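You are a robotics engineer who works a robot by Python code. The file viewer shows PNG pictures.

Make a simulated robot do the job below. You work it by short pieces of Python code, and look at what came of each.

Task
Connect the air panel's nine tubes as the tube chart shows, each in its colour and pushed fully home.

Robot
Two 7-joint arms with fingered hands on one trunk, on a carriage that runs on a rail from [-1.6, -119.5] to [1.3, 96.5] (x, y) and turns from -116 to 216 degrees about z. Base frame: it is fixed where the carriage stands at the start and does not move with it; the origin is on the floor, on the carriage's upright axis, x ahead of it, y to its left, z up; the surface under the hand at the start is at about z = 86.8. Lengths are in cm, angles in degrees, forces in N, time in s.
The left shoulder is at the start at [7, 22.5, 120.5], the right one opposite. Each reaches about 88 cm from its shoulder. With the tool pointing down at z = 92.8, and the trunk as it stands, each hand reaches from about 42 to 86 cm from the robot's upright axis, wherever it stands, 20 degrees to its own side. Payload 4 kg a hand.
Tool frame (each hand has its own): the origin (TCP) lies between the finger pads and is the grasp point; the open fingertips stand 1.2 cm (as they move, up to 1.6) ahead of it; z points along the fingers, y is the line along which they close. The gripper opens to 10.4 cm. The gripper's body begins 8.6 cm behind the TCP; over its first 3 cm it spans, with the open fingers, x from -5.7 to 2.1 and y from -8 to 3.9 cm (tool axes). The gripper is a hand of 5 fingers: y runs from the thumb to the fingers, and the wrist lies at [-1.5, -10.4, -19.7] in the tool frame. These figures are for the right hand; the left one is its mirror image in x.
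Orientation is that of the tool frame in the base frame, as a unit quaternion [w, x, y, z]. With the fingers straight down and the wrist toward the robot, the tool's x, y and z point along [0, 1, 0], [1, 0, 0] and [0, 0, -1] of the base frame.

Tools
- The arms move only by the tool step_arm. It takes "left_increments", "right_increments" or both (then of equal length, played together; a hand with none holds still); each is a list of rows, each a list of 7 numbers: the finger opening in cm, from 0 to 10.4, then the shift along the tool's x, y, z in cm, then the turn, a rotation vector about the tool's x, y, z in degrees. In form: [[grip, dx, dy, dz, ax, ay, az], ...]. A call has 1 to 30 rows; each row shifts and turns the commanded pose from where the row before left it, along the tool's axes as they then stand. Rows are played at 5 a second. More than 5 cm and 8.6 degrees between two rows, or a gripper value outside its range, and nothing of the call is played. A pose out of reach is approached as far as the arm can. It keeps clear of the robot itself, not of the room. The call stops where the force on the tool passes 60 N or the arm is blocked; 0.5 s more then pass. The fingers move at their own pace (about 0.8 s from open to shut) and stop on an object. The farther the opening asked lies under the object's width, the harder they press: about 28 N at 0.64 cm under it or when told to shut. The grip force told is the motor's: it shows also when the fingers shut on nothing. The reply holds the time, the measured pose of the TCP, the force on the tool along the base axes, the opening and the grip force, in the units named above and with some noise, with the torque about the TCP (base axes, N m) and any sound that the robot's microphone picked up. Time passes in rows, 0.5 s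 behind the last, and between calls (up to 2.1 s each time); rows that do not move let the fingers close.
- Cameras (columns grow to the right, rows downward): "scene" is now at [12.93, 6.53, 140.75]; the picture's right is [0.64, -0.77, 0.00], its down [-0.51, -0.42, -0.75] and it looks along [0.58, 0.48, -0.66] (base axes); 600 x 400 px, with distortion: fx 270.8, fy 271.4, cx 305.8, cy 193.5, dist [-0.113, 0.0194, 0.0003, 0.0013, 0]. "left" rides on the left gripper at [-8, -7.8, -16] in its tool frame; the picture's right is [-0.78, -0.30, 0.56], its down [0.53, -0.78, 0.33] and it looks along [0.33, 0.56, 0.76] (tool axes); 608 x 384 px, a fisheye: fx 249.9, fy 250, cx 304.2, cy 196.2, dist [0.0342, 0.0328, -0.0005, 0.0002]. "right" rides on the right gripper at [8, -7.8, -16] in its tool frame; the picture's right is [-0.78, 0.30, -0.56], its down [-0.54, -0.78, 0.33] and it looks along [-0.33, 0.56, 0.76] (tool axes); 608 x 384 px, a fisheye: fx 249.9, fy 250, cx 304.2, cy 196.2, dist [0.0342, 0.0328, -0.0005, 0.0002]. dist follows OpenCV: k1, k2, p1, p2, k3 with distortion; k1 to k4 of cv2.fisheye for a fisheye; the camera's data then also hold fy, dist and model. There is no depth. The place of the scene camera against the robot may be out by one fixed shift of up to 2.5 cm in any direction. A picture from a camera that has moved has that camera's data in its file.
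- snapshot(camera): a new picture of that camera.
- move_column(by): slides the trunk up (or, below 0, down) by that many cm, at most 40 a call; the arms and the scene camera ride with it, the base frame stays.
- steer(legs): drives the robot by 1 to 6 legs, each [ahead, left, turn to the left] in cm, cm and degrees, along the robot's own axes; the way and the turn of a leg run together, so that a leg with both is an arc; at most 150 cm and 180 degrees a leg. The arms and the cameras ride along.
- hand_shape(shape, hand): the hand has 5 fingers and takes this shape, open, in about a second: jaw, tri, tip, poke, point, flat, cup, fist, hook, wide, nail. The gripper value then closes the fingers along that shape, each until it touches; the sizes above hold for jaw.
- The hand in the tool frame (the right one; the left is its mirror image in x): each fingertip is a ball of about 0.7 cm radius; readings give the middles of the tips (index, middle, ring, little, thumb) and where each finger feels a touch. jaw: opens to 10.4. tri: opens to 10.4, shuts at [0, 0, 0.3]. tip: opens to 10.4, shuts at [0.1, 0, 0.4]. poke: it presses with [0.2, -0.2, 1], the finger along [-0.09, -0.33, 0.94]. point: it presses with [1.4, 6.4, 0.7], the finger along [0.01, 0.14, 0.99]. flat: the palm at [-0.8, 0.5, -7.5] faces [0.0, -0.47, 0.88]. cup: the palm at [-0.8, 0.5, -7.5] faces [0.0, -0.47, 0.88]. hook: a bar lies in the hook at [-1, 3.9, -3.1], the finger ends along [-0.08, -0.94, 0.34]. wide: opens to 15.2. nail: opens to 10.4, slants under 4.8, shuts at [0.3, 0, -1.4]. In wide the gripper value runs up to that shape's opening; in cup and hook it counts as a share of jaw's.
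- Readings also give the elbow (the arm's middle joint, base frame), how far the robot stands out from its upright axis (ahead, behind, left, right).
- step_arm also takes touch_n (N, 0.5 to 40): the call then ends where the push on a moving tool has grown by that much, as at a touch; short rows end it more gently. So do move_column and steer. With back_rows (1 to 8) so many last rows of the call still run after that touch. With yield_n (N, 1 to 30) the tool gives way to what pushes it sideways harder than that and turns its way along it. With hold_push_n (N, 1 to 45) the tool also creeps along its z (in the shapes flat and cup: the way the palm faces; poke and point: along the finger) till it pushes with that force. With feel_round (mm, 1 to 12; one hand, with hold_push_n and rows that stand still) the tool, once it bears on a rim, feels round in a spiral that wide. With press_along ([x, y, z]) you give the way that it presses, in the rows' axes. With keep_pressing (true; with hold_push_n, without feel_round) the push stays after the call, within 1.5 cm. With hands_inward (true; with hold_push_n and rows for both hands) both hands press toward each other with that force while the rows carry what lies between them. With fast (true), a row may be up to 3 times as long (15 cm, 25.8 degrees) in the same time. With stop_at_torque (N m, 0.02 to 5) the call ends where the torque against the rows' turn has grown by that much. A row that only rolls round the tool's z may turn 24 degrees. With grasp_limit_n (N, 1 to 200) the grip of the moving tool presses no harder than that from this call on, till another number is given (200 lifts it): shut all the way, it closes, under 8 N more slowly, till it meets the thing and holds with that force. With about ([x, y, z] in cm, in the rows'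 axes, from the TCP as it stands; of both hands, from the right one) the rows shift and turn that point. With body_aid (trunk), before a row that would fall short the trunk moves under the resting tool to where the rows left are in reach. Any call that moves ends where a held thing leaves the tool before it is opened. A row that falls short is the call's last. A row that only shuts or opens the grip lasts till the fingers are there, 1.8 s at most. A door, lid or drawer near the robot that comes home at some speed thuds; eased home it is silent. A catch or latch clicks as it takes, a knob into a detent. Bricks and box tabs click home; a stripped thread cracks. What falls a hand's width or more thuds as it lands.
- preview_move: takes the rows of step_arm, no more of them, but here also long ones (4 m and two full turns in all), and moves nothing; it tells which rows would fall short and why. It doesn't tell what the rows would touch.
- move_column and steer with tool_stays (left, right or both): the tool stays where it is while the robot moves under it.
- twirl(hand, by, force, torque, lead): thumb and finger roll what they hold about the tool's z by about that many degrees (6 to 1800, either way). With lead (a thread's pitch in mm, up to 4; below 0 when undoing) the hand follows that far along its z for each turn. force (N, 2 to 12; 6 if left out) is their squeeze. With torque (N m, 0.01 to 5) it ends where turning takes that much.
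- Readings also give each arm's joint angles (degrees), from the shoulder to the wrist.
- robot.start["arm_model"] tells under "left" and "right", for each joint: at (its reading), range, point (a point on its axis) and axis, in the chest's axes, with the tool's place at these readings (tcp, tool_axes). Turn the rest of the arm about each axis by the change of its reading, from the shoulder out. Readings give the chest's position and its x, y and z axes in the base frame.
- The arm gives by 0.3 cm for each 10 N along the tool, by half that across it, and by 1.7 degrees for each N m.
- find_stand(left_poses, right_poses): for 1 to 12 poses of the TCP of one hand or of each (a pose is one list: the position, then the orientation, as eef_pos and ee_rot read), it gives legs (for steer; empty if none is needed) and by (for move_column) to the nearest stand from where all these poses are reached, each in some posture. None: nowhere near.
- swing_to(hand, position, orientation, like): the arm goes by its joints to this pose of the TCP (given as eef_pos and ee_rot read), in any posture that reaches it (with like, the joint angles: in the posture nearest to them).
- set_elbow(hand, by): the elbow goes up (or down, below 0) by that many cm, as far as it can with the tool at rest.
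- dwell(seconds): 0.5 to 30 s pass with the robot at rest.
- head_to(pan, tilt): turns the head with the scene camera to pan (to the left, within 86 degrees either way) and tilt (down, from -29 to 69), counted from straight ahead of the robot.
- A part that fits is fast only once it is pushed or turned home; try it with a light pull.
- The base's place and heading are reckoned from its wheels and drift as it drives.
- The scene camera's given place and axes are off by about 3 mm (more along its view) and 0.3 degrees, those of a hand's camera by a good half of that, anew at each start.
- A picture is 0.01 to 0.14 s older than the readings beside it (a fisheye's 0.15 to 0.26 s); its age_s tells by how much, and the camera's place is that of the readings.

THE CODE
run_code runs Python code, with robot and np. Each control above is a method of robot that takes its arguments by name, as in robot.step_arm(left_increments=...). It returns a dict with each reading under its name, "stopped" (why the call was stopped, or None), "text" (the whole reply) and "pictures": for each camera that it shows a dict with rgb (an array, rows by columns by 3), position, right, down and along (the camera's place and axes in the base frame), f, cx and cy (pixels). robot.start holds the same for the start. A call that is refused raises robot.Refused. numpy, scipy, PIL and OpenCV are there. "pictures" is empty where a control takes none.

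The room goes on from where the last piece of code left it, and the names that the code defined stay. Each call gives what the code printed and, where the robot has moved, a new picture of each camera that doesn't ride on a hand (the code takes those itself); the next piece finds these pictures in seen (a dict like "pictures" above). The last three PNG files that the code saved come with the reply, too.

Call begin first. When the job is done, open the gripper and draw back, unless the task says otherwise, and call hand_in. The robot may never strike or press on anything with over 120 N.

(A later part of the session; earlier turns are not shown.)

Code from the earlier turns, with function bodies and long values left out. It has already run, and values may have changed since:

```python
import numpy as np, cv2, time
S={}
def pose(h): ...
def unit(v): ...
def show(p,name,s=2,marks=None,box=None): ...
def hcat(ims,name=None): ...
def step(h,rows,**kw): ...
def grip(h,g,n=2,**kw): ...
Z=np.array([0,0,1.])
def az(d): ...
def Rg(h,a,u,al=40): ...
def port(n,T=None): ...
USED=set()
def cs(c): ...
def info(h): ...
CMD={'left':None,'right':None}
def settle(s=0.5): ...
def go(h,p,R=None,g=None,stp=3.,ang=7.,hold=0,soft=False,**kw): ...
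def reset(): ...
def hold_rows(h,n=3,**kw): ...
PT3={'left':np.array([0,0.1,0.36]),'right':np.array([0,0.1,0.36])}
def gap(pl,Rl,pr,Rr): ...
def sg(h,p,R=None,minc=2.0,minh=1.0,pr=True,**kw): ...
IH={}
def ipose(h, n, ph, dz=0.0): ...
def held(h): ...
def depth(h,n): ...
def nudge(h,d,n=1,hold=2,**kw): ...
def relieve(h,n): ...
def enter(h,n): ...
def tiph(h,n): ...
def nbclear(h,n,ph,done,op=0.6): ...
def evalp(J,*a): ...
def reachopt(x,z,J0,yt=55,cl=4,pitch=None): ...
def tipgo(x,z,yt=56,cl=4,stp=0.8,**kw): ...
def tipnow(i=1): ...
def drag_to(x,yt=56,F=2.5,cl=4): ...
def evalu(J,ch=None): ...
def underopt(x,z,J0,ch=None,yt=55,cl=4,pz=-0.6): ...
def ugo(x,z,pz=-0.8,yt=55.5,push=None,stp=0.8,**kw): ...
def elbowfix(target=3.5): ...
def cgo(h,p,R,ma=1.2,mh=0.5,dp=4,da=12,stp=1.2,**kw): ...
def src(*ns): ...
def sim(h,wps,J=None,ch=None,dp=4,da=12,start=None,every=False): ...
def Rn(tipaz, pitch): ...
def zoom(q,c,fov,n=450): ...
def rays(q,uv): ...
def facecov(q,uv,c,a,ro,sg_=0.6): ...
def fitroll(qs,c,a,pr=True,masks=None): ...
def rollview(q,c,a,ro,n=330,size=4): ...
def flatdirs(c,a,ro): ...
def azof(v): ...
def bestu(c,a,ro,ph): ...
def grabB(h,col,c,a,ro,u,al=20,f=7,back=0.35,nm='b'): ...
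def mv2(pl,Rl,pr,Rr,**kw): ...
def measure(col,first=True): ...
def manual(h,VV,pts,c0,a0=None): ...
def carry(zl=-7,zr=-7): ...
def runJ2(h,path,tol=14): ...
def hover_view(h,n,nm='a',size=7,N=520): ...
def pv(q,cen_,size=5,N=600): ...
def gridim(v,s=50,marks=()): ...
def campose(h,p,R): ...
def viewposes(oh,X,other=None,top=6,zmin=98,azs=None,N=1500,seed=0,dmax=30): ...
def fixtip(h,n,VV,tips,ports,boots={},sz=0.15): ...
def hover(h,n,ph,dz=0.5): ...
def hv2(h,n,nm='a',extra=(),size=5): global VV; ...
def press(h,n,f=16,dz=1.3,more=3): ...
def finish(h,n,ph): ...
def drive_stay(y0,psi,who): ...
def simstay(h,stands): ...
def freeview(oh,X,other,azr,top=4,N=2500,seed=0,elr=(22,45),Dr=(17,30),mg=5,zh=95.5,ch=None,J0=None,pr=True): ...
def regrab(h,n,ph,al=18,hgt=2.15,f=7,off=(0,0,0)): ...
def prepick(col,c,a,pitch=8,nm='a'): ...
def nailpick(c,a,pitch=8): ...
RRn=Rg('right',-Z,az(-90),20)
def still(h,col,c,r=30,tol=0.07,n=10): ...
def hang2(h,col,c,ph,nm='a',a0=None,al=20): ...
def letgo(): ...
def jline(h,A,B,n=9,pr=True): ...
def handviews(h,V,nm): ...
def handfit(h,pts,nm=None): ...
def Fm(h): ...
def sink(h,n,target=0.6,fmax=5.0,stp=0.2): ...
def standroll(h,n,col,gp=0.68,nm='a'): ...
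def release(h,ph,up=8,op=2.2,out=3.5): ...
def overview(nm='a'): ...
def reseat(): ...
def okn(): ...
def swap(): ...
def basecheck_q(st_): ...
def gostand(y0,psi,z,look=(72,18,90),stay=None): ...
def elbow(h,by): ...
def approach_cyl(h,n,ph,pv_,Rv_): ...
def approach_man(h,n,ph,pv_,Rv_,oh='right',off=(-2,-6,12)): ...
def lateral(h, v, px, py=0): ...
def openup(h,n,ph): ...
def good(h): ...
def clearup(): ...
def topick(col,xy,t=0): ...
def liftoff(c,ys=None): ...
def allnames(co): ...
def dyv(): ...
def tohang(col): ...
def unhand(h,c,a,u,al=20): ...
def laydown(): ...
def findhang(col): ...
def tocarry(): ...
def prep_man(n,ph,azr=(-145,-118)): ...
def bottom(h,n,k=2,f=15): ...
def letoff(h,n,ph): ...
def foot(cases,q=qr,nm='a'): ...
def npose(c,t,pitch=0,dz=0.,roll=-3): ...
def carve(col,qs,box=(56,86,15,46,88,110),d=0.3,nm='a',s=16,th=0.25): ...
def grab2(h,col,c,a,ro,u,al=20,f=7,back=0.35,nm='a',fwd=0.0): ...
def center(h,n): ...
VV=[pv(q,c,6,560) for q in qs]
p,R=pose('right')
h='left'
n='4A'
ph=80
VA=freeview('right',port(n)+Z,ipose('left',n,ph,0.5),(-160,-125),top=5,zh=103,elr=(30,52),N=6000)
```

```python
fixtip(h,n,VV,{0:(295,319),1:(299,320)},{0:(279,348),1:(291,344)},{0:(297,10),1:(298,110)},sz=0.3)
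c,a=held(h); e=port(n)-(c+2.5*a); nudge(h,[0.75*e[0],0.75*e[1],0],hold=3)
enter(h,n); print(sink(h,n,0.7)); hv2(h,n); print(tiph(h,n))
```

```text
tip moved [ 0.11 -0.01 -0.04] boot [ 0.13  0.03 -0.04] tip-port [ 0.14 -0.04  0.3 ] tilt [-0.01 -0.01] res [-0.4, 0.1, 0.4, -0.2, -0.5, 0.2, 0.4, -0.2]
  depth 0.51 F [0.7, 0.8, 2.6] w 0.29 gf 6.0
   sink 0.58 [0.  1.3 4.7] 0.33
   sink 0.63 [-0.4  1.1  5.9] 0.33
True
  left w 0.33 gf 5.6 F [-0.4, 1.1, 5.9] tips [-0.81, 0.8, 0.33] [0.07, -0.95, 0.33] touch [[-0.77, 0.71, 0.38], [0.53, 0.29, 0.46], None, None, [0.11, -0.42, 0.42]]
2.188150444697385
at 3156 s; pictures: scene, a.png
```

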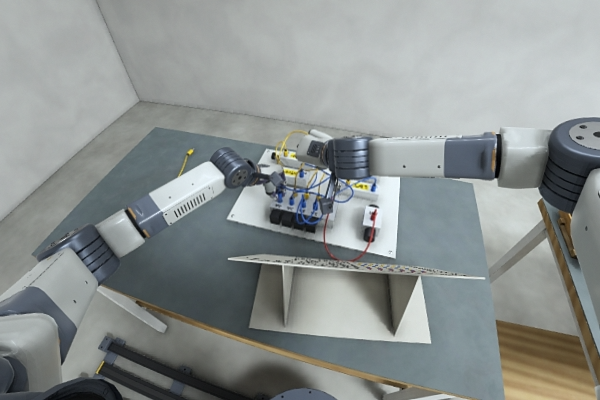

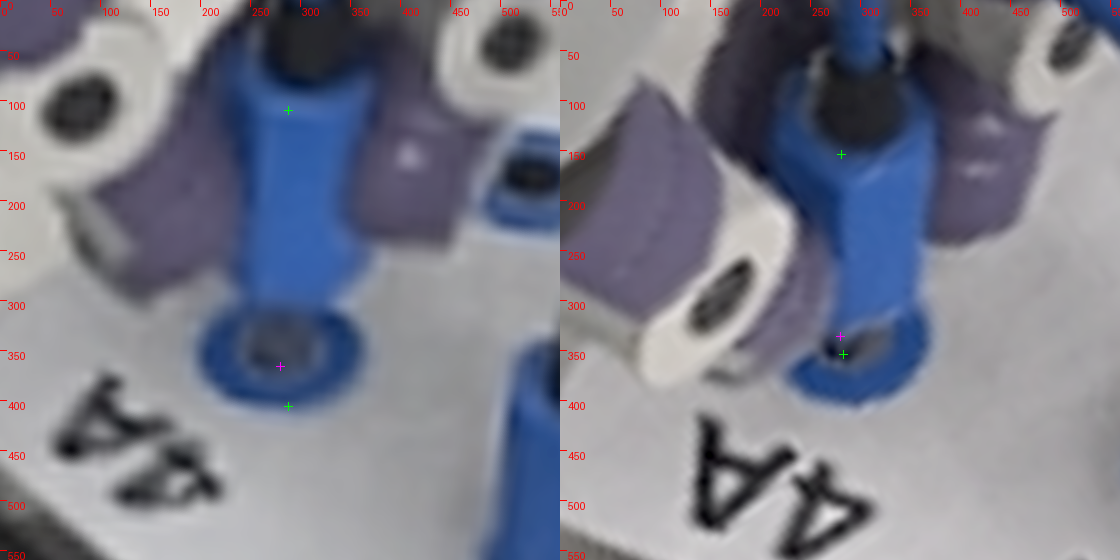

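```python
nudge(h,[0,0.04,0.25],hold=2); nudge(h,[0.0,0.09,0],hold=3); hv2(h,n); print(Fm(h))
```

```text
left w 0.33 gf 5.3 F [-0.3, 0.3, 3.1] tips [-0.81, 0.8, 0.33] [0.07, -0.95, 0.33] touch [[-0.72, 0.76, 0.38], [0.49, 0.27, 0.43], None, None, [0.07, -0.41, 0.42]]
[-0.3  0.3  3.1]
at 3158 s; pictures: scene, a.png
```

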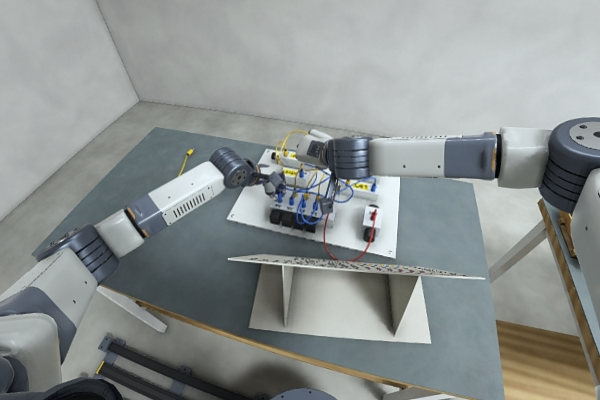

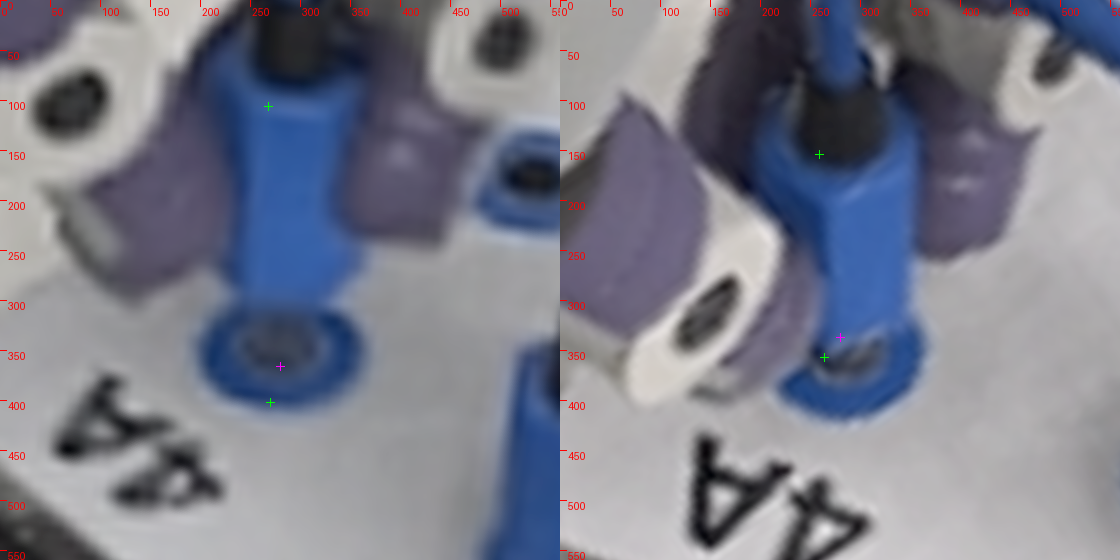

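```python
c_,a_,r_=IH['left']; IH['left']=(c_-0.5*a_,a_,r_); print(depth(h,n))
print(sink(h,n,0.8)); hv2(h,n); print(tiph(h,n))
```

```text
0.11600959574452929
   sink 0.15 [-0.6 -0.2  3.6] 0.33
   sink 0.30 [-0.3  0.2  6.3] 0.34
False
  left w 0.34 gf 5.5 F [-0.3, 0.2, 6.3] tips [-0.81, 0.8, 0.33] [0.07, -0.95, 0.33] touch [[-0.64, 0.74, 0.36], [0.55, 0.29, 0.37], None, None, [0.11, -0.39, 0.39]]
2.0087183602344822
at 3159 s; pictures: scene, a.png
```

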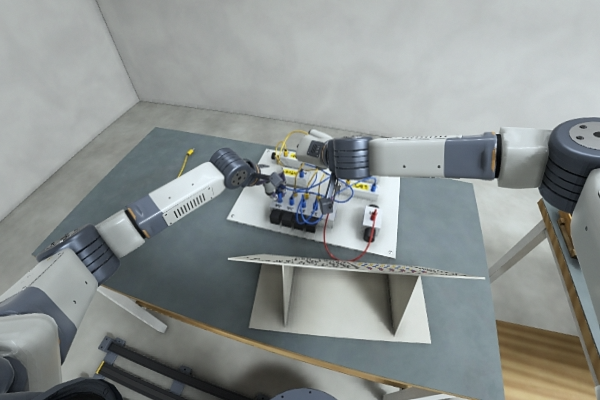

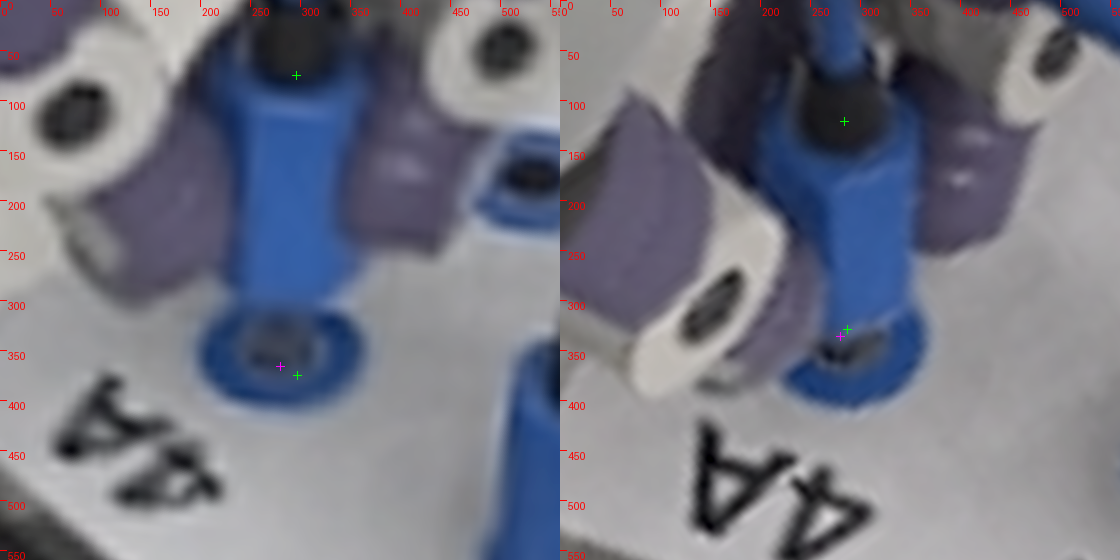

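```python
nudge(h,[0,0,0.55],hold=3); settle(); print(Fm(h),depth(h,n))
VV=[pv(q,port(n)+0.3*Z,2.6,560) for q in [cs('right'),cs('left')]]; c,a=held(h)
hcat([gridim(v,marks=[(c+2.5*a,(0,255,0)),(port(n),(255,0,255))]) for v in VV],'a'); print([(round(azof(port(n)-v['position'])),round(np.degrees(np.arcsin(-unit(port(n)-v['position'])[2])))) for v in VV])
```

```text
[0.2 0.2 0.3] 0.16597312624254812
[(46, 45), (22, 62)]
at 3161 s; pictures: scene, a.png
```

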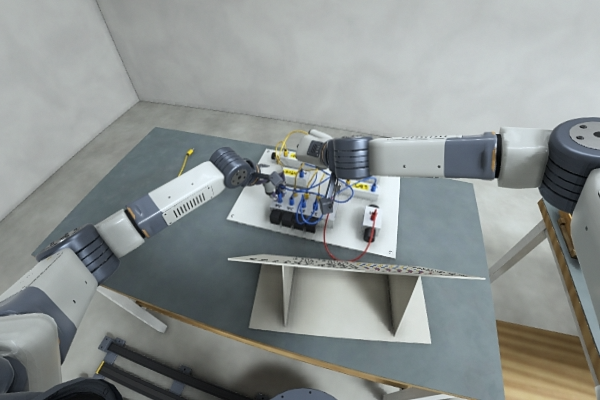

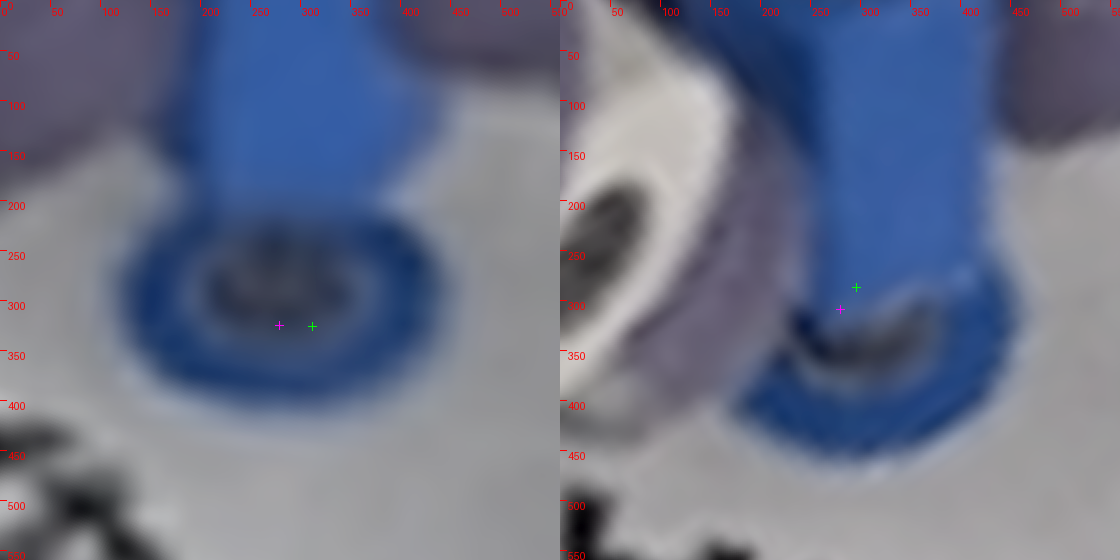

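```python
nudge(h,[-0.06,0.07,0.1],hold=2); hold_rows(h,2,grasp_limit_n=12); R=pose(h)[1]; d0=depth(h,n)
r=step(h,[[0.,0,0,0,0,0,0]]*8,hold_push_n=6,feel_round=2.5,press_along=[float(v) for v in R.T@(-Z)],grasp_limit_n=12); CMD[h]=None
print(r['text'][:700]); print(d0,depth(h,n),tiph(h,n)); hv2(h,n)
```

```text
STOP stopped in row 8 (left hand): it sank and bears again, or is held from two sides; the commanded pose is now the measured one
time: 3174.9
left_eef_pos: [60.71, 29.33, 92.57]
left_ee_rot: [0.068, 0.764, 0.638, -0.064]
left_ft_force: [-2.1, 0.0, 2.0]
left_mean force: [-0.59, 0.42, 3.49]
left_wrist_torque: [-0.01, -0.03, 0.0]
left_grip_width: 0.15
left_gripper_force: 12.0
left_shape: tri
left_fingertips: [[-0.91, 0.82, 0.4], [1.04, 0.21, 0.1], [2.55, -0.41, -6.5], [3.72, -0.51, -6.98], [0.08, -0.53, 0.13]]
left_touch: [[-0.86, 0.93, 0.38], -, -, -, [0.17, -0.01, 0.18]]
left_joint angles: [44.6, 35.7, -56.3, 83.0, 49.8, -49.1, 24.2]
left_elbow: [21.81, 50.43, 113.48]
right_eef_pos: [64.4, 18.59, 106.05]
right_ee_rot: [0.357, 0.1, 0.929, -0.003]
right_ft_force: [0.2, 0.0, -0.2]
right_mean force: [-0.05, -0.01, 0.05]
ri
0.09545605130011836 0.7722915995432089 1.6351614573283797
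  left w 0.15 gf 12.0 F [-2.1, 0.0, 2.0] tips [-0.91, 0.82, 0.4] [0.08, -0.53, 0.13] touch [[-0.86, 0.93, 0.38], None, None, None, [0.17, -0.01, 0.18]]
at 3175 s; pictures: scene, a.png
```

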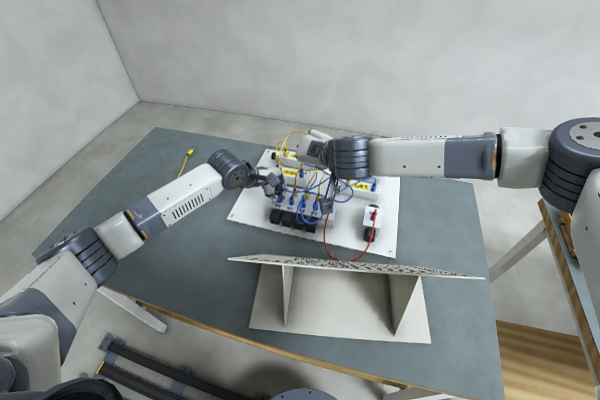

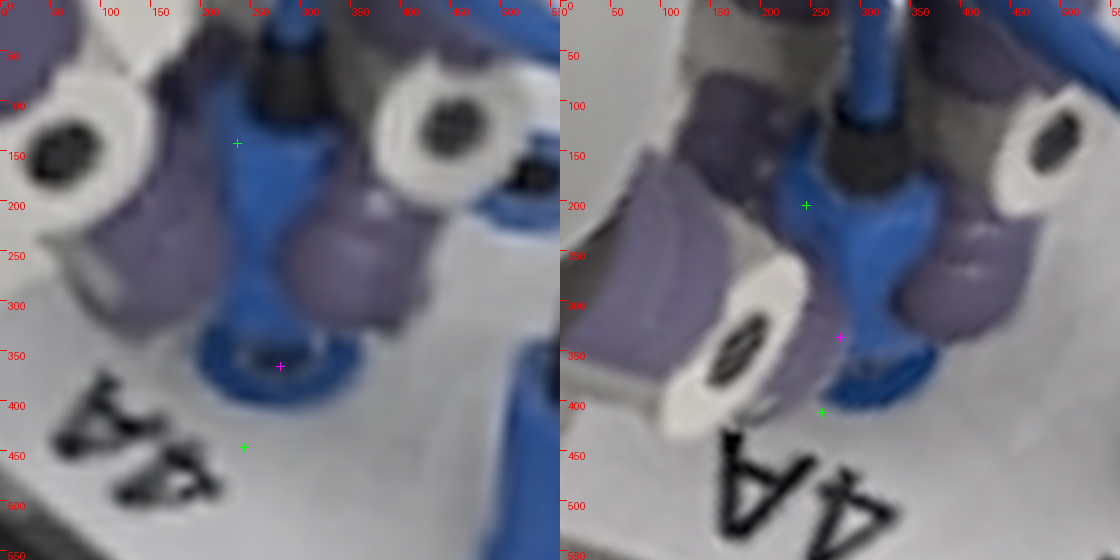

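```python
hold_rows(h,1,grasp_limit_n=8); relieve(h,n)
for i in range(3):
    nudge(h,[0,0,-0.15],hold=3); F=Fm(h); print(F,round(tiph(h,n),2),S['left_grip_width'])
    if F[2]>6: break
hv2(h,n)
```

```text
relieve [-0.13  0.06] [0.1, 0.4, 2.6]
[0.  0.6 3.8] 1.6 0.01
[-0.2  0.2  5.2] 1.6 0.01
[-1.2  0.6  8.1] 1.49 0.04
  left w 0.04 gf 7.8 F [-1.2, 0.6, 8.1] tips [-1.02, 0.9, 0.48] [0.03, -0.51, 0.2] touch [[-0.92, 0.98, 0.33], [0.43, 0.53, 0.31], None, None, [0.11, 0.03, 0.22]]
at 3179 s; pictures: scene, a.png
```

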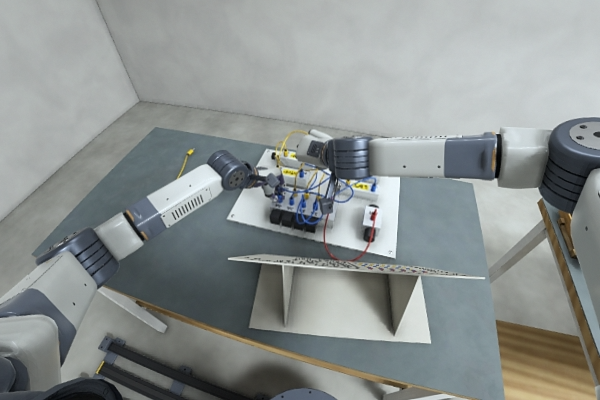

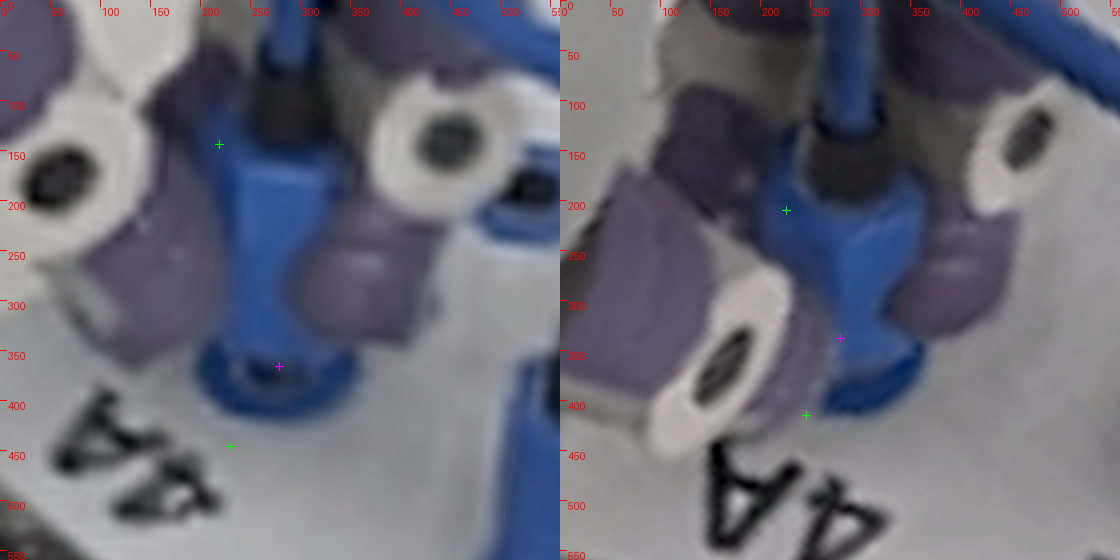

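```python
nudge(h,[0,0,0.12],hold=1)
for g_ in (0.6,1.2,1.8): grip(h,g_,2,grasp_limit_n=7); info(h)
grip(h,2.4,2); reset(); p,R=pose(h); info(h); go(h,p+[0.35,-0.1,0.9]+0.3*az(ph),R,stp=0.3,touch_n=5,hold=2); settle(); print(standroll(h,n,'blue'))
```

```text
left w 0.5 gf 0.2 F [-7.1, 0.9, 2.3] tips [-0.99, 1.25, 0.46] [-0.03, -1.13, 0.34] touch [[-0.94, 1.33, 0.3], [0.48, 1.04, 0.49], None, None, None]
  left w 1.18 gf 0.0 F [2.1, -5.0, -0.4] tips [-0.74, 1.1, 0.31] [-0.04, -1.38, 0.23] touch [[-0.51, 1.07, 0.38], [0.51, 1.06, 0.48], None, None, None]
  left w 1.73 gf 0.2 F [-0.1, -0.4, -0.8] tips [-0.88, 1.51, 0.35] [0.07, -1.59, 0.34] touch None
  left w 2.29 gf 0.1 F [-0.5, -0.8, 0.6] tips [-0.86, 1.91, 0.37] [0.1, -1.99, 0.3] touch None
   view 0 n 210 best 24.0 contrast 1.35
  off [-0.27 -0.17 -0.17] flats toward [36, 96]
   view 0 n 139 best 18.0 contrast 1.06
  off [-0.22 -0.06 -0.21] flats toward [42, 102]
[np.float64(24.0), np.float64(18.0)]
at 3188 s; pictures: scene, a.png
```

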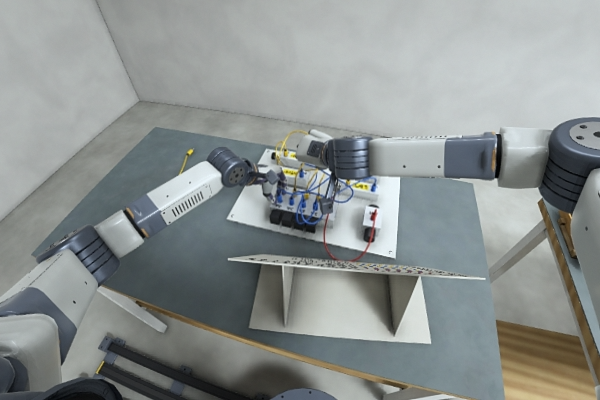

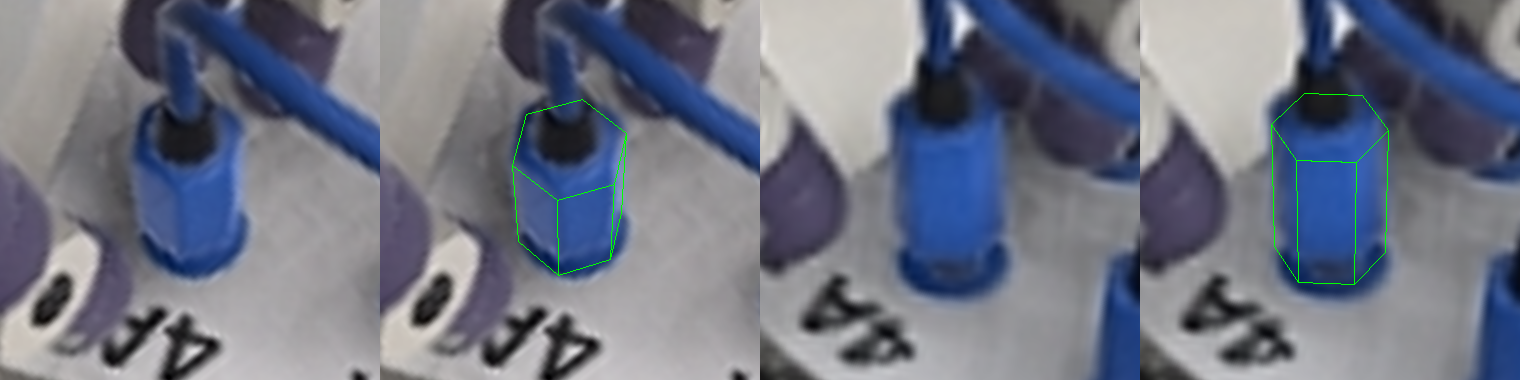

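```python
VV=[pv(q,port(n)+1.4*Z,5,560) for q in [cs('right'),cs('left')]]
hcat([gridim(v,marks=[(port(n)+(0.72+2.2)*Z,(0,255,0)),(port(n),(255,0,255))]) for v in VV],'a'); R=Rg(h,-Z,az(98),18); p=port(n)+2.3*Z-R@PT3[h]; sim(h,[(p,R),(p-1.2*Z,R)]); print(gap(p,R,*pose('right')))
```

```text
[61.1 29.2 93.4] arm 10.5 hand 1.2 marg 57 err 0.00 [ 40.  34. -51.  87.  38. -53.  48.] elbow [ 21.  50. 112.] wrist [ 50.  35. 112.]
[61.1 29.2 92.2] arm 10.1 hand -0.0 marg 57 err 0.00 [ 40.  34. -52.  85.  38. -51.  48.] elbow [ 21.  49. 112.] wrist [ 50.  35. 110.]
2.6388219048029926
at 3188 s; pictures: a.png
```

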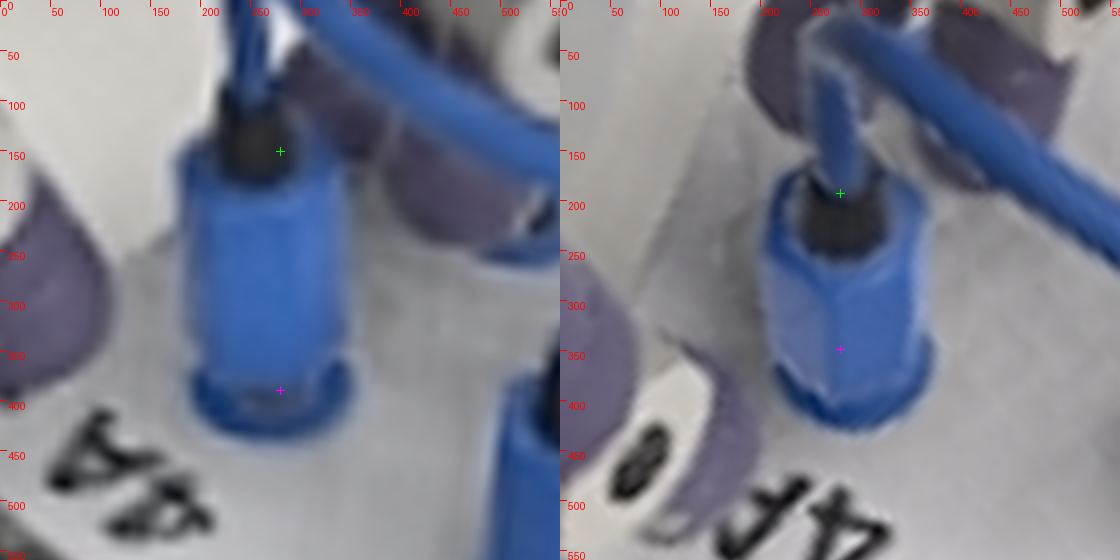

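```python
p,R=pose('right'); sg('right',p+[0,-3,2],R,stp=0.8,touch_n=4,pr=False)
ph=98; regrab(h,n,ph,hgt=2.3,off=(-0.15,-0.13,0)); hv2(h,n); print(tiph(h,n))
```

```text
left w 0.65 gf 6.8 F [-0.1, -0.5, 1.4] tips [-0.91, 1.08, 0.48] [-0.01, -1.08, 0.3] touch [[-0.6, 0.7, 0.32], [0.61, 0.67, 0.4], None, None, [-0.04, -0.55, 0.27]]
  left w 0.65 gf 6.8 F [-0.1, -0.5, 1.4] tips [-0.91, 1.08, 0.48] [-0.01, -1.08, 0.3] touch [[-0.6, 0.7, 0.32], [0.61, 0.67, 0.4], None, None, [-0.04, -0.55, 0.27]]
2.2184579332348022
at 3196 s; pictures: scene, a.png
```

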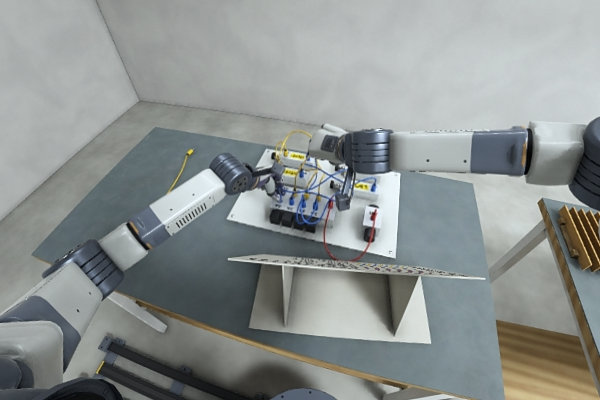

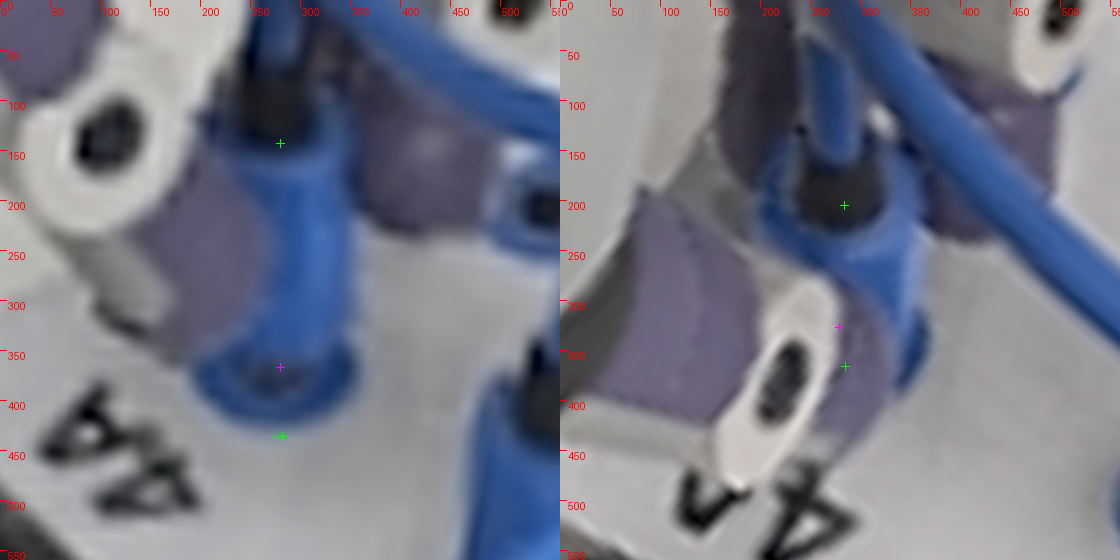

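```python
hold_rows(h,2,grasp_limit_n=12); c_,a_,r_=IH['left']; IH['left']=(c_-0.4*a_,a_,r_); print(depth(h,n))
print(sink(h,n,0.8,fmax=7.5)); hv2(h,n); print(tiph(h,n))
```

```text
0.4414513078608877
   sink 0.46 [ 0.  -0.5  3.7] 0.62
   sink 0.48 [-0.5 -0.4  6. ] 0.63
   sink 0.54 [-0.2 -0.7  7.5] 0.63
   sink 0.57 [-0.9 -1.1 10.2] 0.62
False
  left w 0.62 gf 11.9 F [-0.9, -1.1, 10.2] tips [-0.92, 1.03, 0.39] [-0.15, -0.98, 0.28] touch [[-0.55, 0.6, 0.26], [0.48, 0.81, 0.85], None, None, [0.05, -0.48, 0.26]]
2.101988478736203
at 3200 s; pictures: scene, a.png
```

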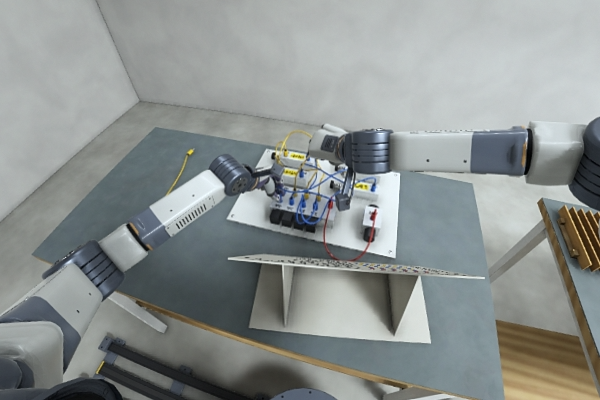

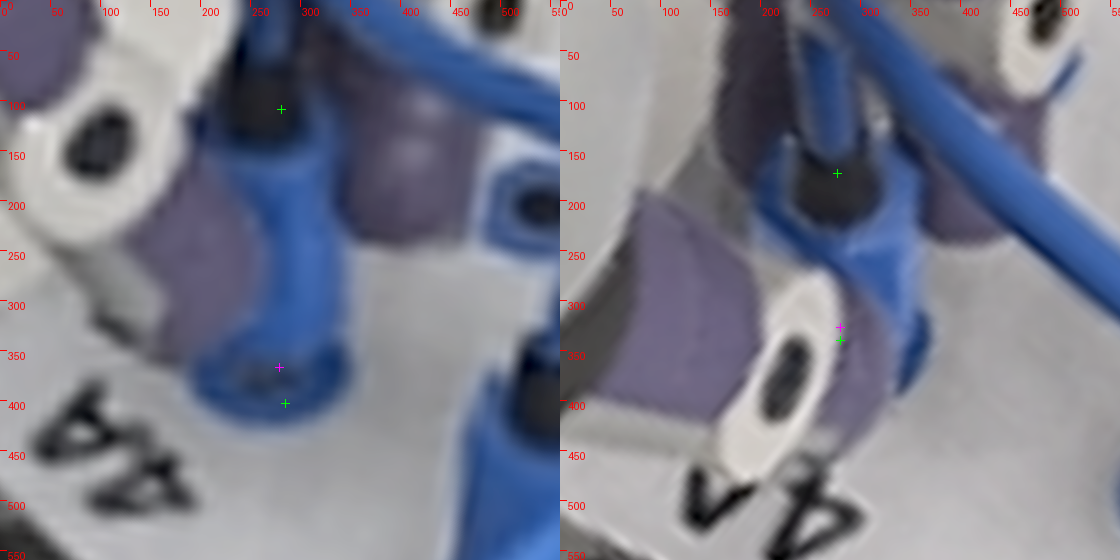

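```python
hold_rows(h,2,grasp_limit_n=20)
for i in range(5):
    F=Fm(h); lat=np.clip(F[:2]/40,-0.06,0.06); r=nudge(h,[lat[0],lat[1],-0.22],hold=2); print(S['left_ft_force'],round(tiph(h,n),2),S['left_grip_width'])
    if 'snap' in r['text'] or S['left_ft_force'][2]>19: break
hv2(h,n)
```

```text
[-0.1, -0.3, 12.5] 1.93 0.69
[-1.7, -0.7, 14.5] 1.96 0.69
[-2.0, -0.7, 18.6] 1.93 0.69
SOUND: heard: snap
[-1.1, -0.7, 11.6] 1.47 0.62
  left w 0.62 gf 19.8 F [-1.1, -0.7, 11.6] tips [-0.99, 0.76, 0.29] [-0.14, -0.92, 0.26] touch [[-0.49, 0.62, 0.15], [0.61, 0.8, 0.75], None, None, [0.06, -0.37, 0.19]]
at 3204 s; pictures: scene, a.png
```

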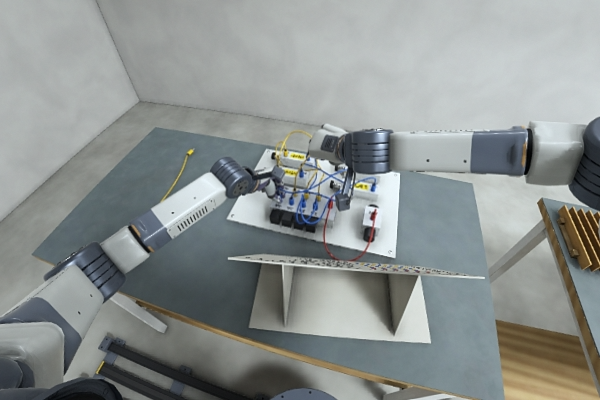

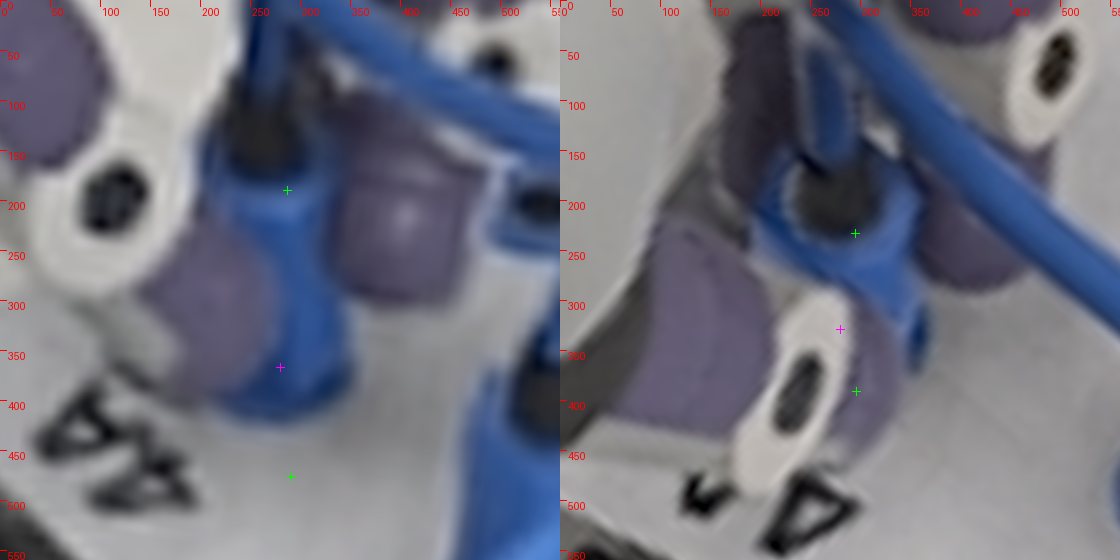

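```python
for i in range(4):
    if tiph(h,n)<1.05 or Fm(h)[2]>19: break
    F=Fm(h); lat=np.clip(F[:2]/40,-0.06,0.06); r=nudge(h,[lat[0],lat[1],-0.18],hold=2); print(S['left_ft_force'],round(tiph(h,n),2),S['left_grip_width'])
hv2(h,n,'b'); letoff(h,n,ph); settle()
def marks(q,names,X,size=12,N=800):
    v=pv(q,X,size,N); m=[]
    for k in names: m+=[(port(k),(255,0,255)),(port(k)+2.2*Z,(0,255,0))]
    return gridim(v,marks=m)
hcat([marks(cs(k),['4A','4B','3A','3B','2A','2B'],port('3A')+[1.5,1.5,1.2]) for k in ('right','left')],'a')
```

```text
[-0.8, 0.5, 14.1] 1.45 0.62
[-1.1, -1.3, 15.5] 1.46 0.62
[-0.3, 0.0, 15.9] 1.4 0.73
[-0.7, -1.0, 19.3] 1.27 0.71
  left w 0.71 gf 19.9 F [-0.7, -1.0, 19.3] tips [-0.91, 0.75, 0.3] [-0.18, -0.83, 0.22] touch [[-0.58, 0.59, 0.19], [0.5, 0.96, 0.79], None, None, [0.0, -0.36, 0.19]]
STOP stopped in row 3 (left hand): the force on the tool changed by as much as was asked; the commanded pose now lies on the row's line, as far along as the tool got
Traceback (most recent call last):
  File "code391", line 4, in <module>
    hv2(h,n,'b'); letoff(h,n,ph); settle()
                  ~~~~~~^^^^^^^^
  File "code280", line 8, in letoff
    nudge(h,[0,0,min(0.45,max(Fm(h)[2],0)/40)],hold=0); hold_rows(h,1,grasp_limit_n=7); release(h,ph); USED.add(n)
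                                                                                        ~~~~~~~^^^^^^
  File "code225", line 4, in release
    go(h,p+1.6*Z+0.5*az(ph),R,stp=0.5,touch_n=6); go(h,p+3.2*Z+2.6*az(ph),R,stp=0.8,touch_n=6); go(h,p+up*Z+out*az(ph),R,stp=1,touch_n=6,hold=1)
    ~~^^^^^^^^^^^^^^^^^^^^^^^^^^^^^^^^^^^^^^^^^^
Stop: stopped in row 3 (left hand): the force on the tool changed by as much as was asked; the commanded pose now lies on the row's line, as far along as the tool got
at 3212 s; pictures: scene, b.png
```

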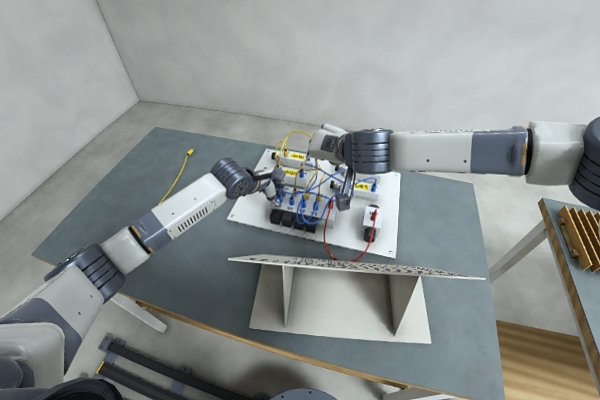

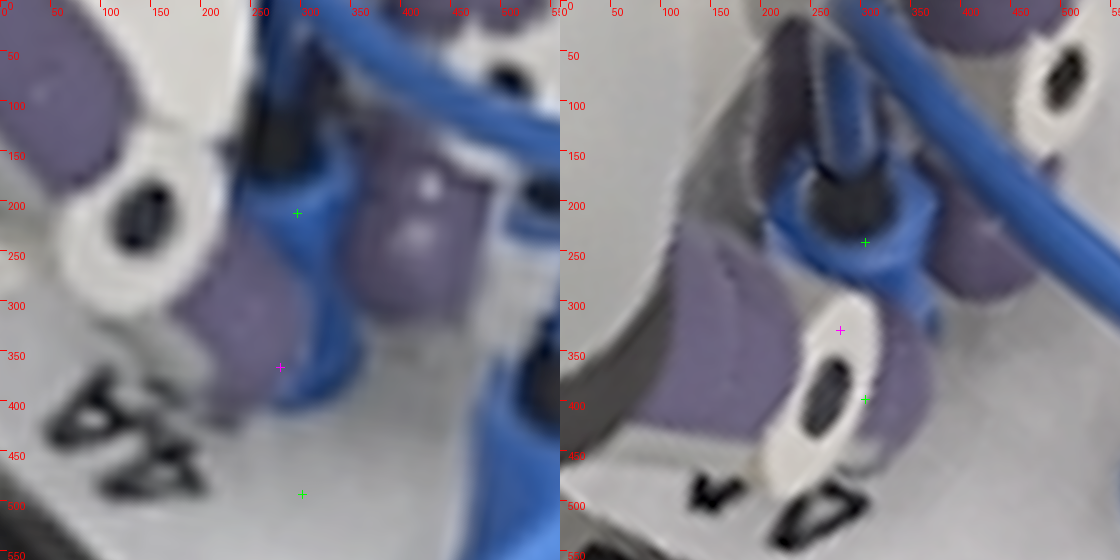

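```python
settle(); info('left'); print(pose('left')[0],tiph(h,n))
def marks(q,names,X,size=12,N=800):
    v=pv(q,X,size,N); m=[]
    for k in names: m+=[(port(k),(255,0,255)),(port(k)+2.2*Z,(0,255,0))]
    return gridim(v,marks=m)
hcat([marks(cs(k),['4A','4B','3A','3B','2A','2B'],port('3A')+[1.5,1.5,1.2]) for k in ('right','left')],'a')
```

```text
left w 2.21 gf 0.0 F [-1.0, -0.1, 2.7] tips [-0.9, 1.71, 0.27] [0.06, -1.93, 0.34] touch [None, [1.29, 1.54, 1.14], None, None, None]
[60.95 28.88 92.21] 1.1809550943915923
at 3213 s; pictures: scene, a.png
```

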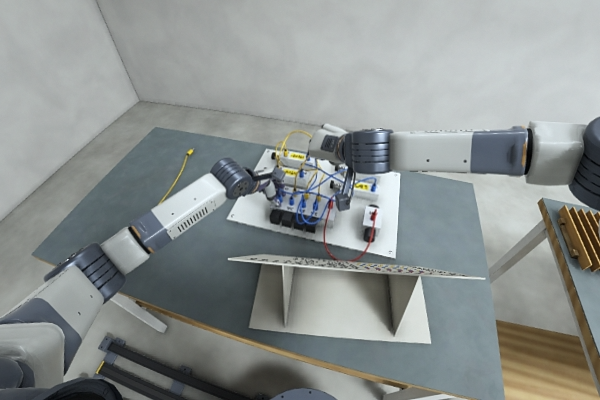

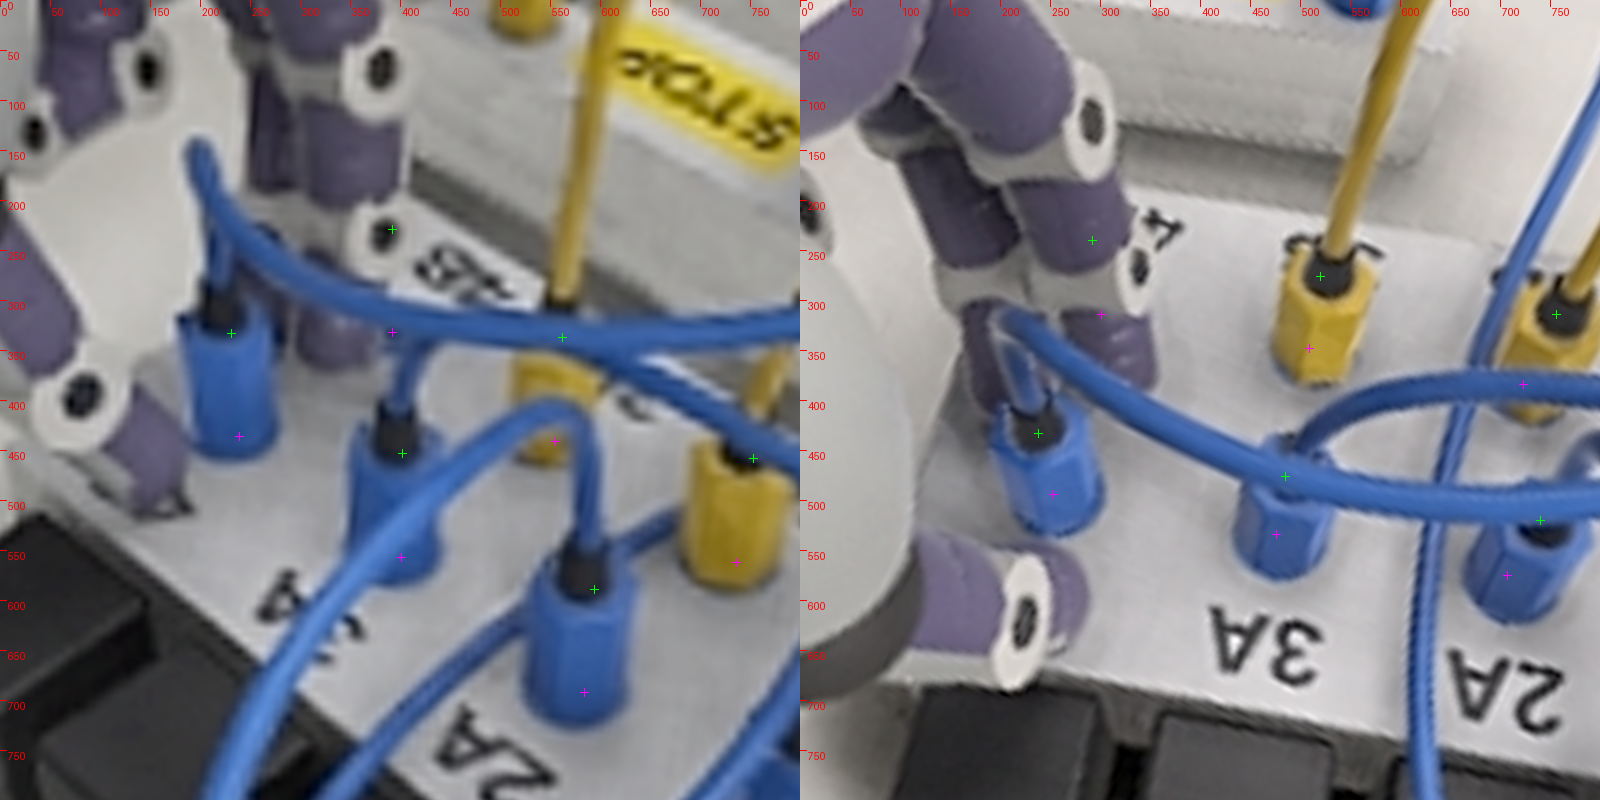

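```python
p,R=pose(h); go(h,p+0.7*Z,R,stp=0.35,hold=2); print(S['left_ft_force']); release(h,ph); USED.add(n); settle()
hcat([marks(cs(k),['4A','4B','3A','3B','2A','2B'],port('3A')+[1.5,1.5,1.2],N=640) for k in ('right','left')],'b')
p,R=pose('left'); sg('left',p+[0,4,6],R,pr=False,touch_n=5); p,R=pose('right'); sg('right',p+[0,-2,9],R,pr=False,touch_n=4)
sg('left',[64,40,113],Rg('left',-Z,az(85),22)); sg('right',[68,0,116],Rg('right',-Z,az(-80),15)); settle(); overview()
```

```text
[-0.1, 0.9, 0.4]
  left at [ 64.   40.  113.1] arm clr 20.2 chart marg 46 [ 59.  42. -40.  76.  74. -69.  13.]
  right at [ 67.9   0.  116.1] arm clr 21.6 chart marg 43 [ 101.   42. -104.   91. -103.   49. -121.]
at 3235 s; pictures: scene, b.png, a.png
```

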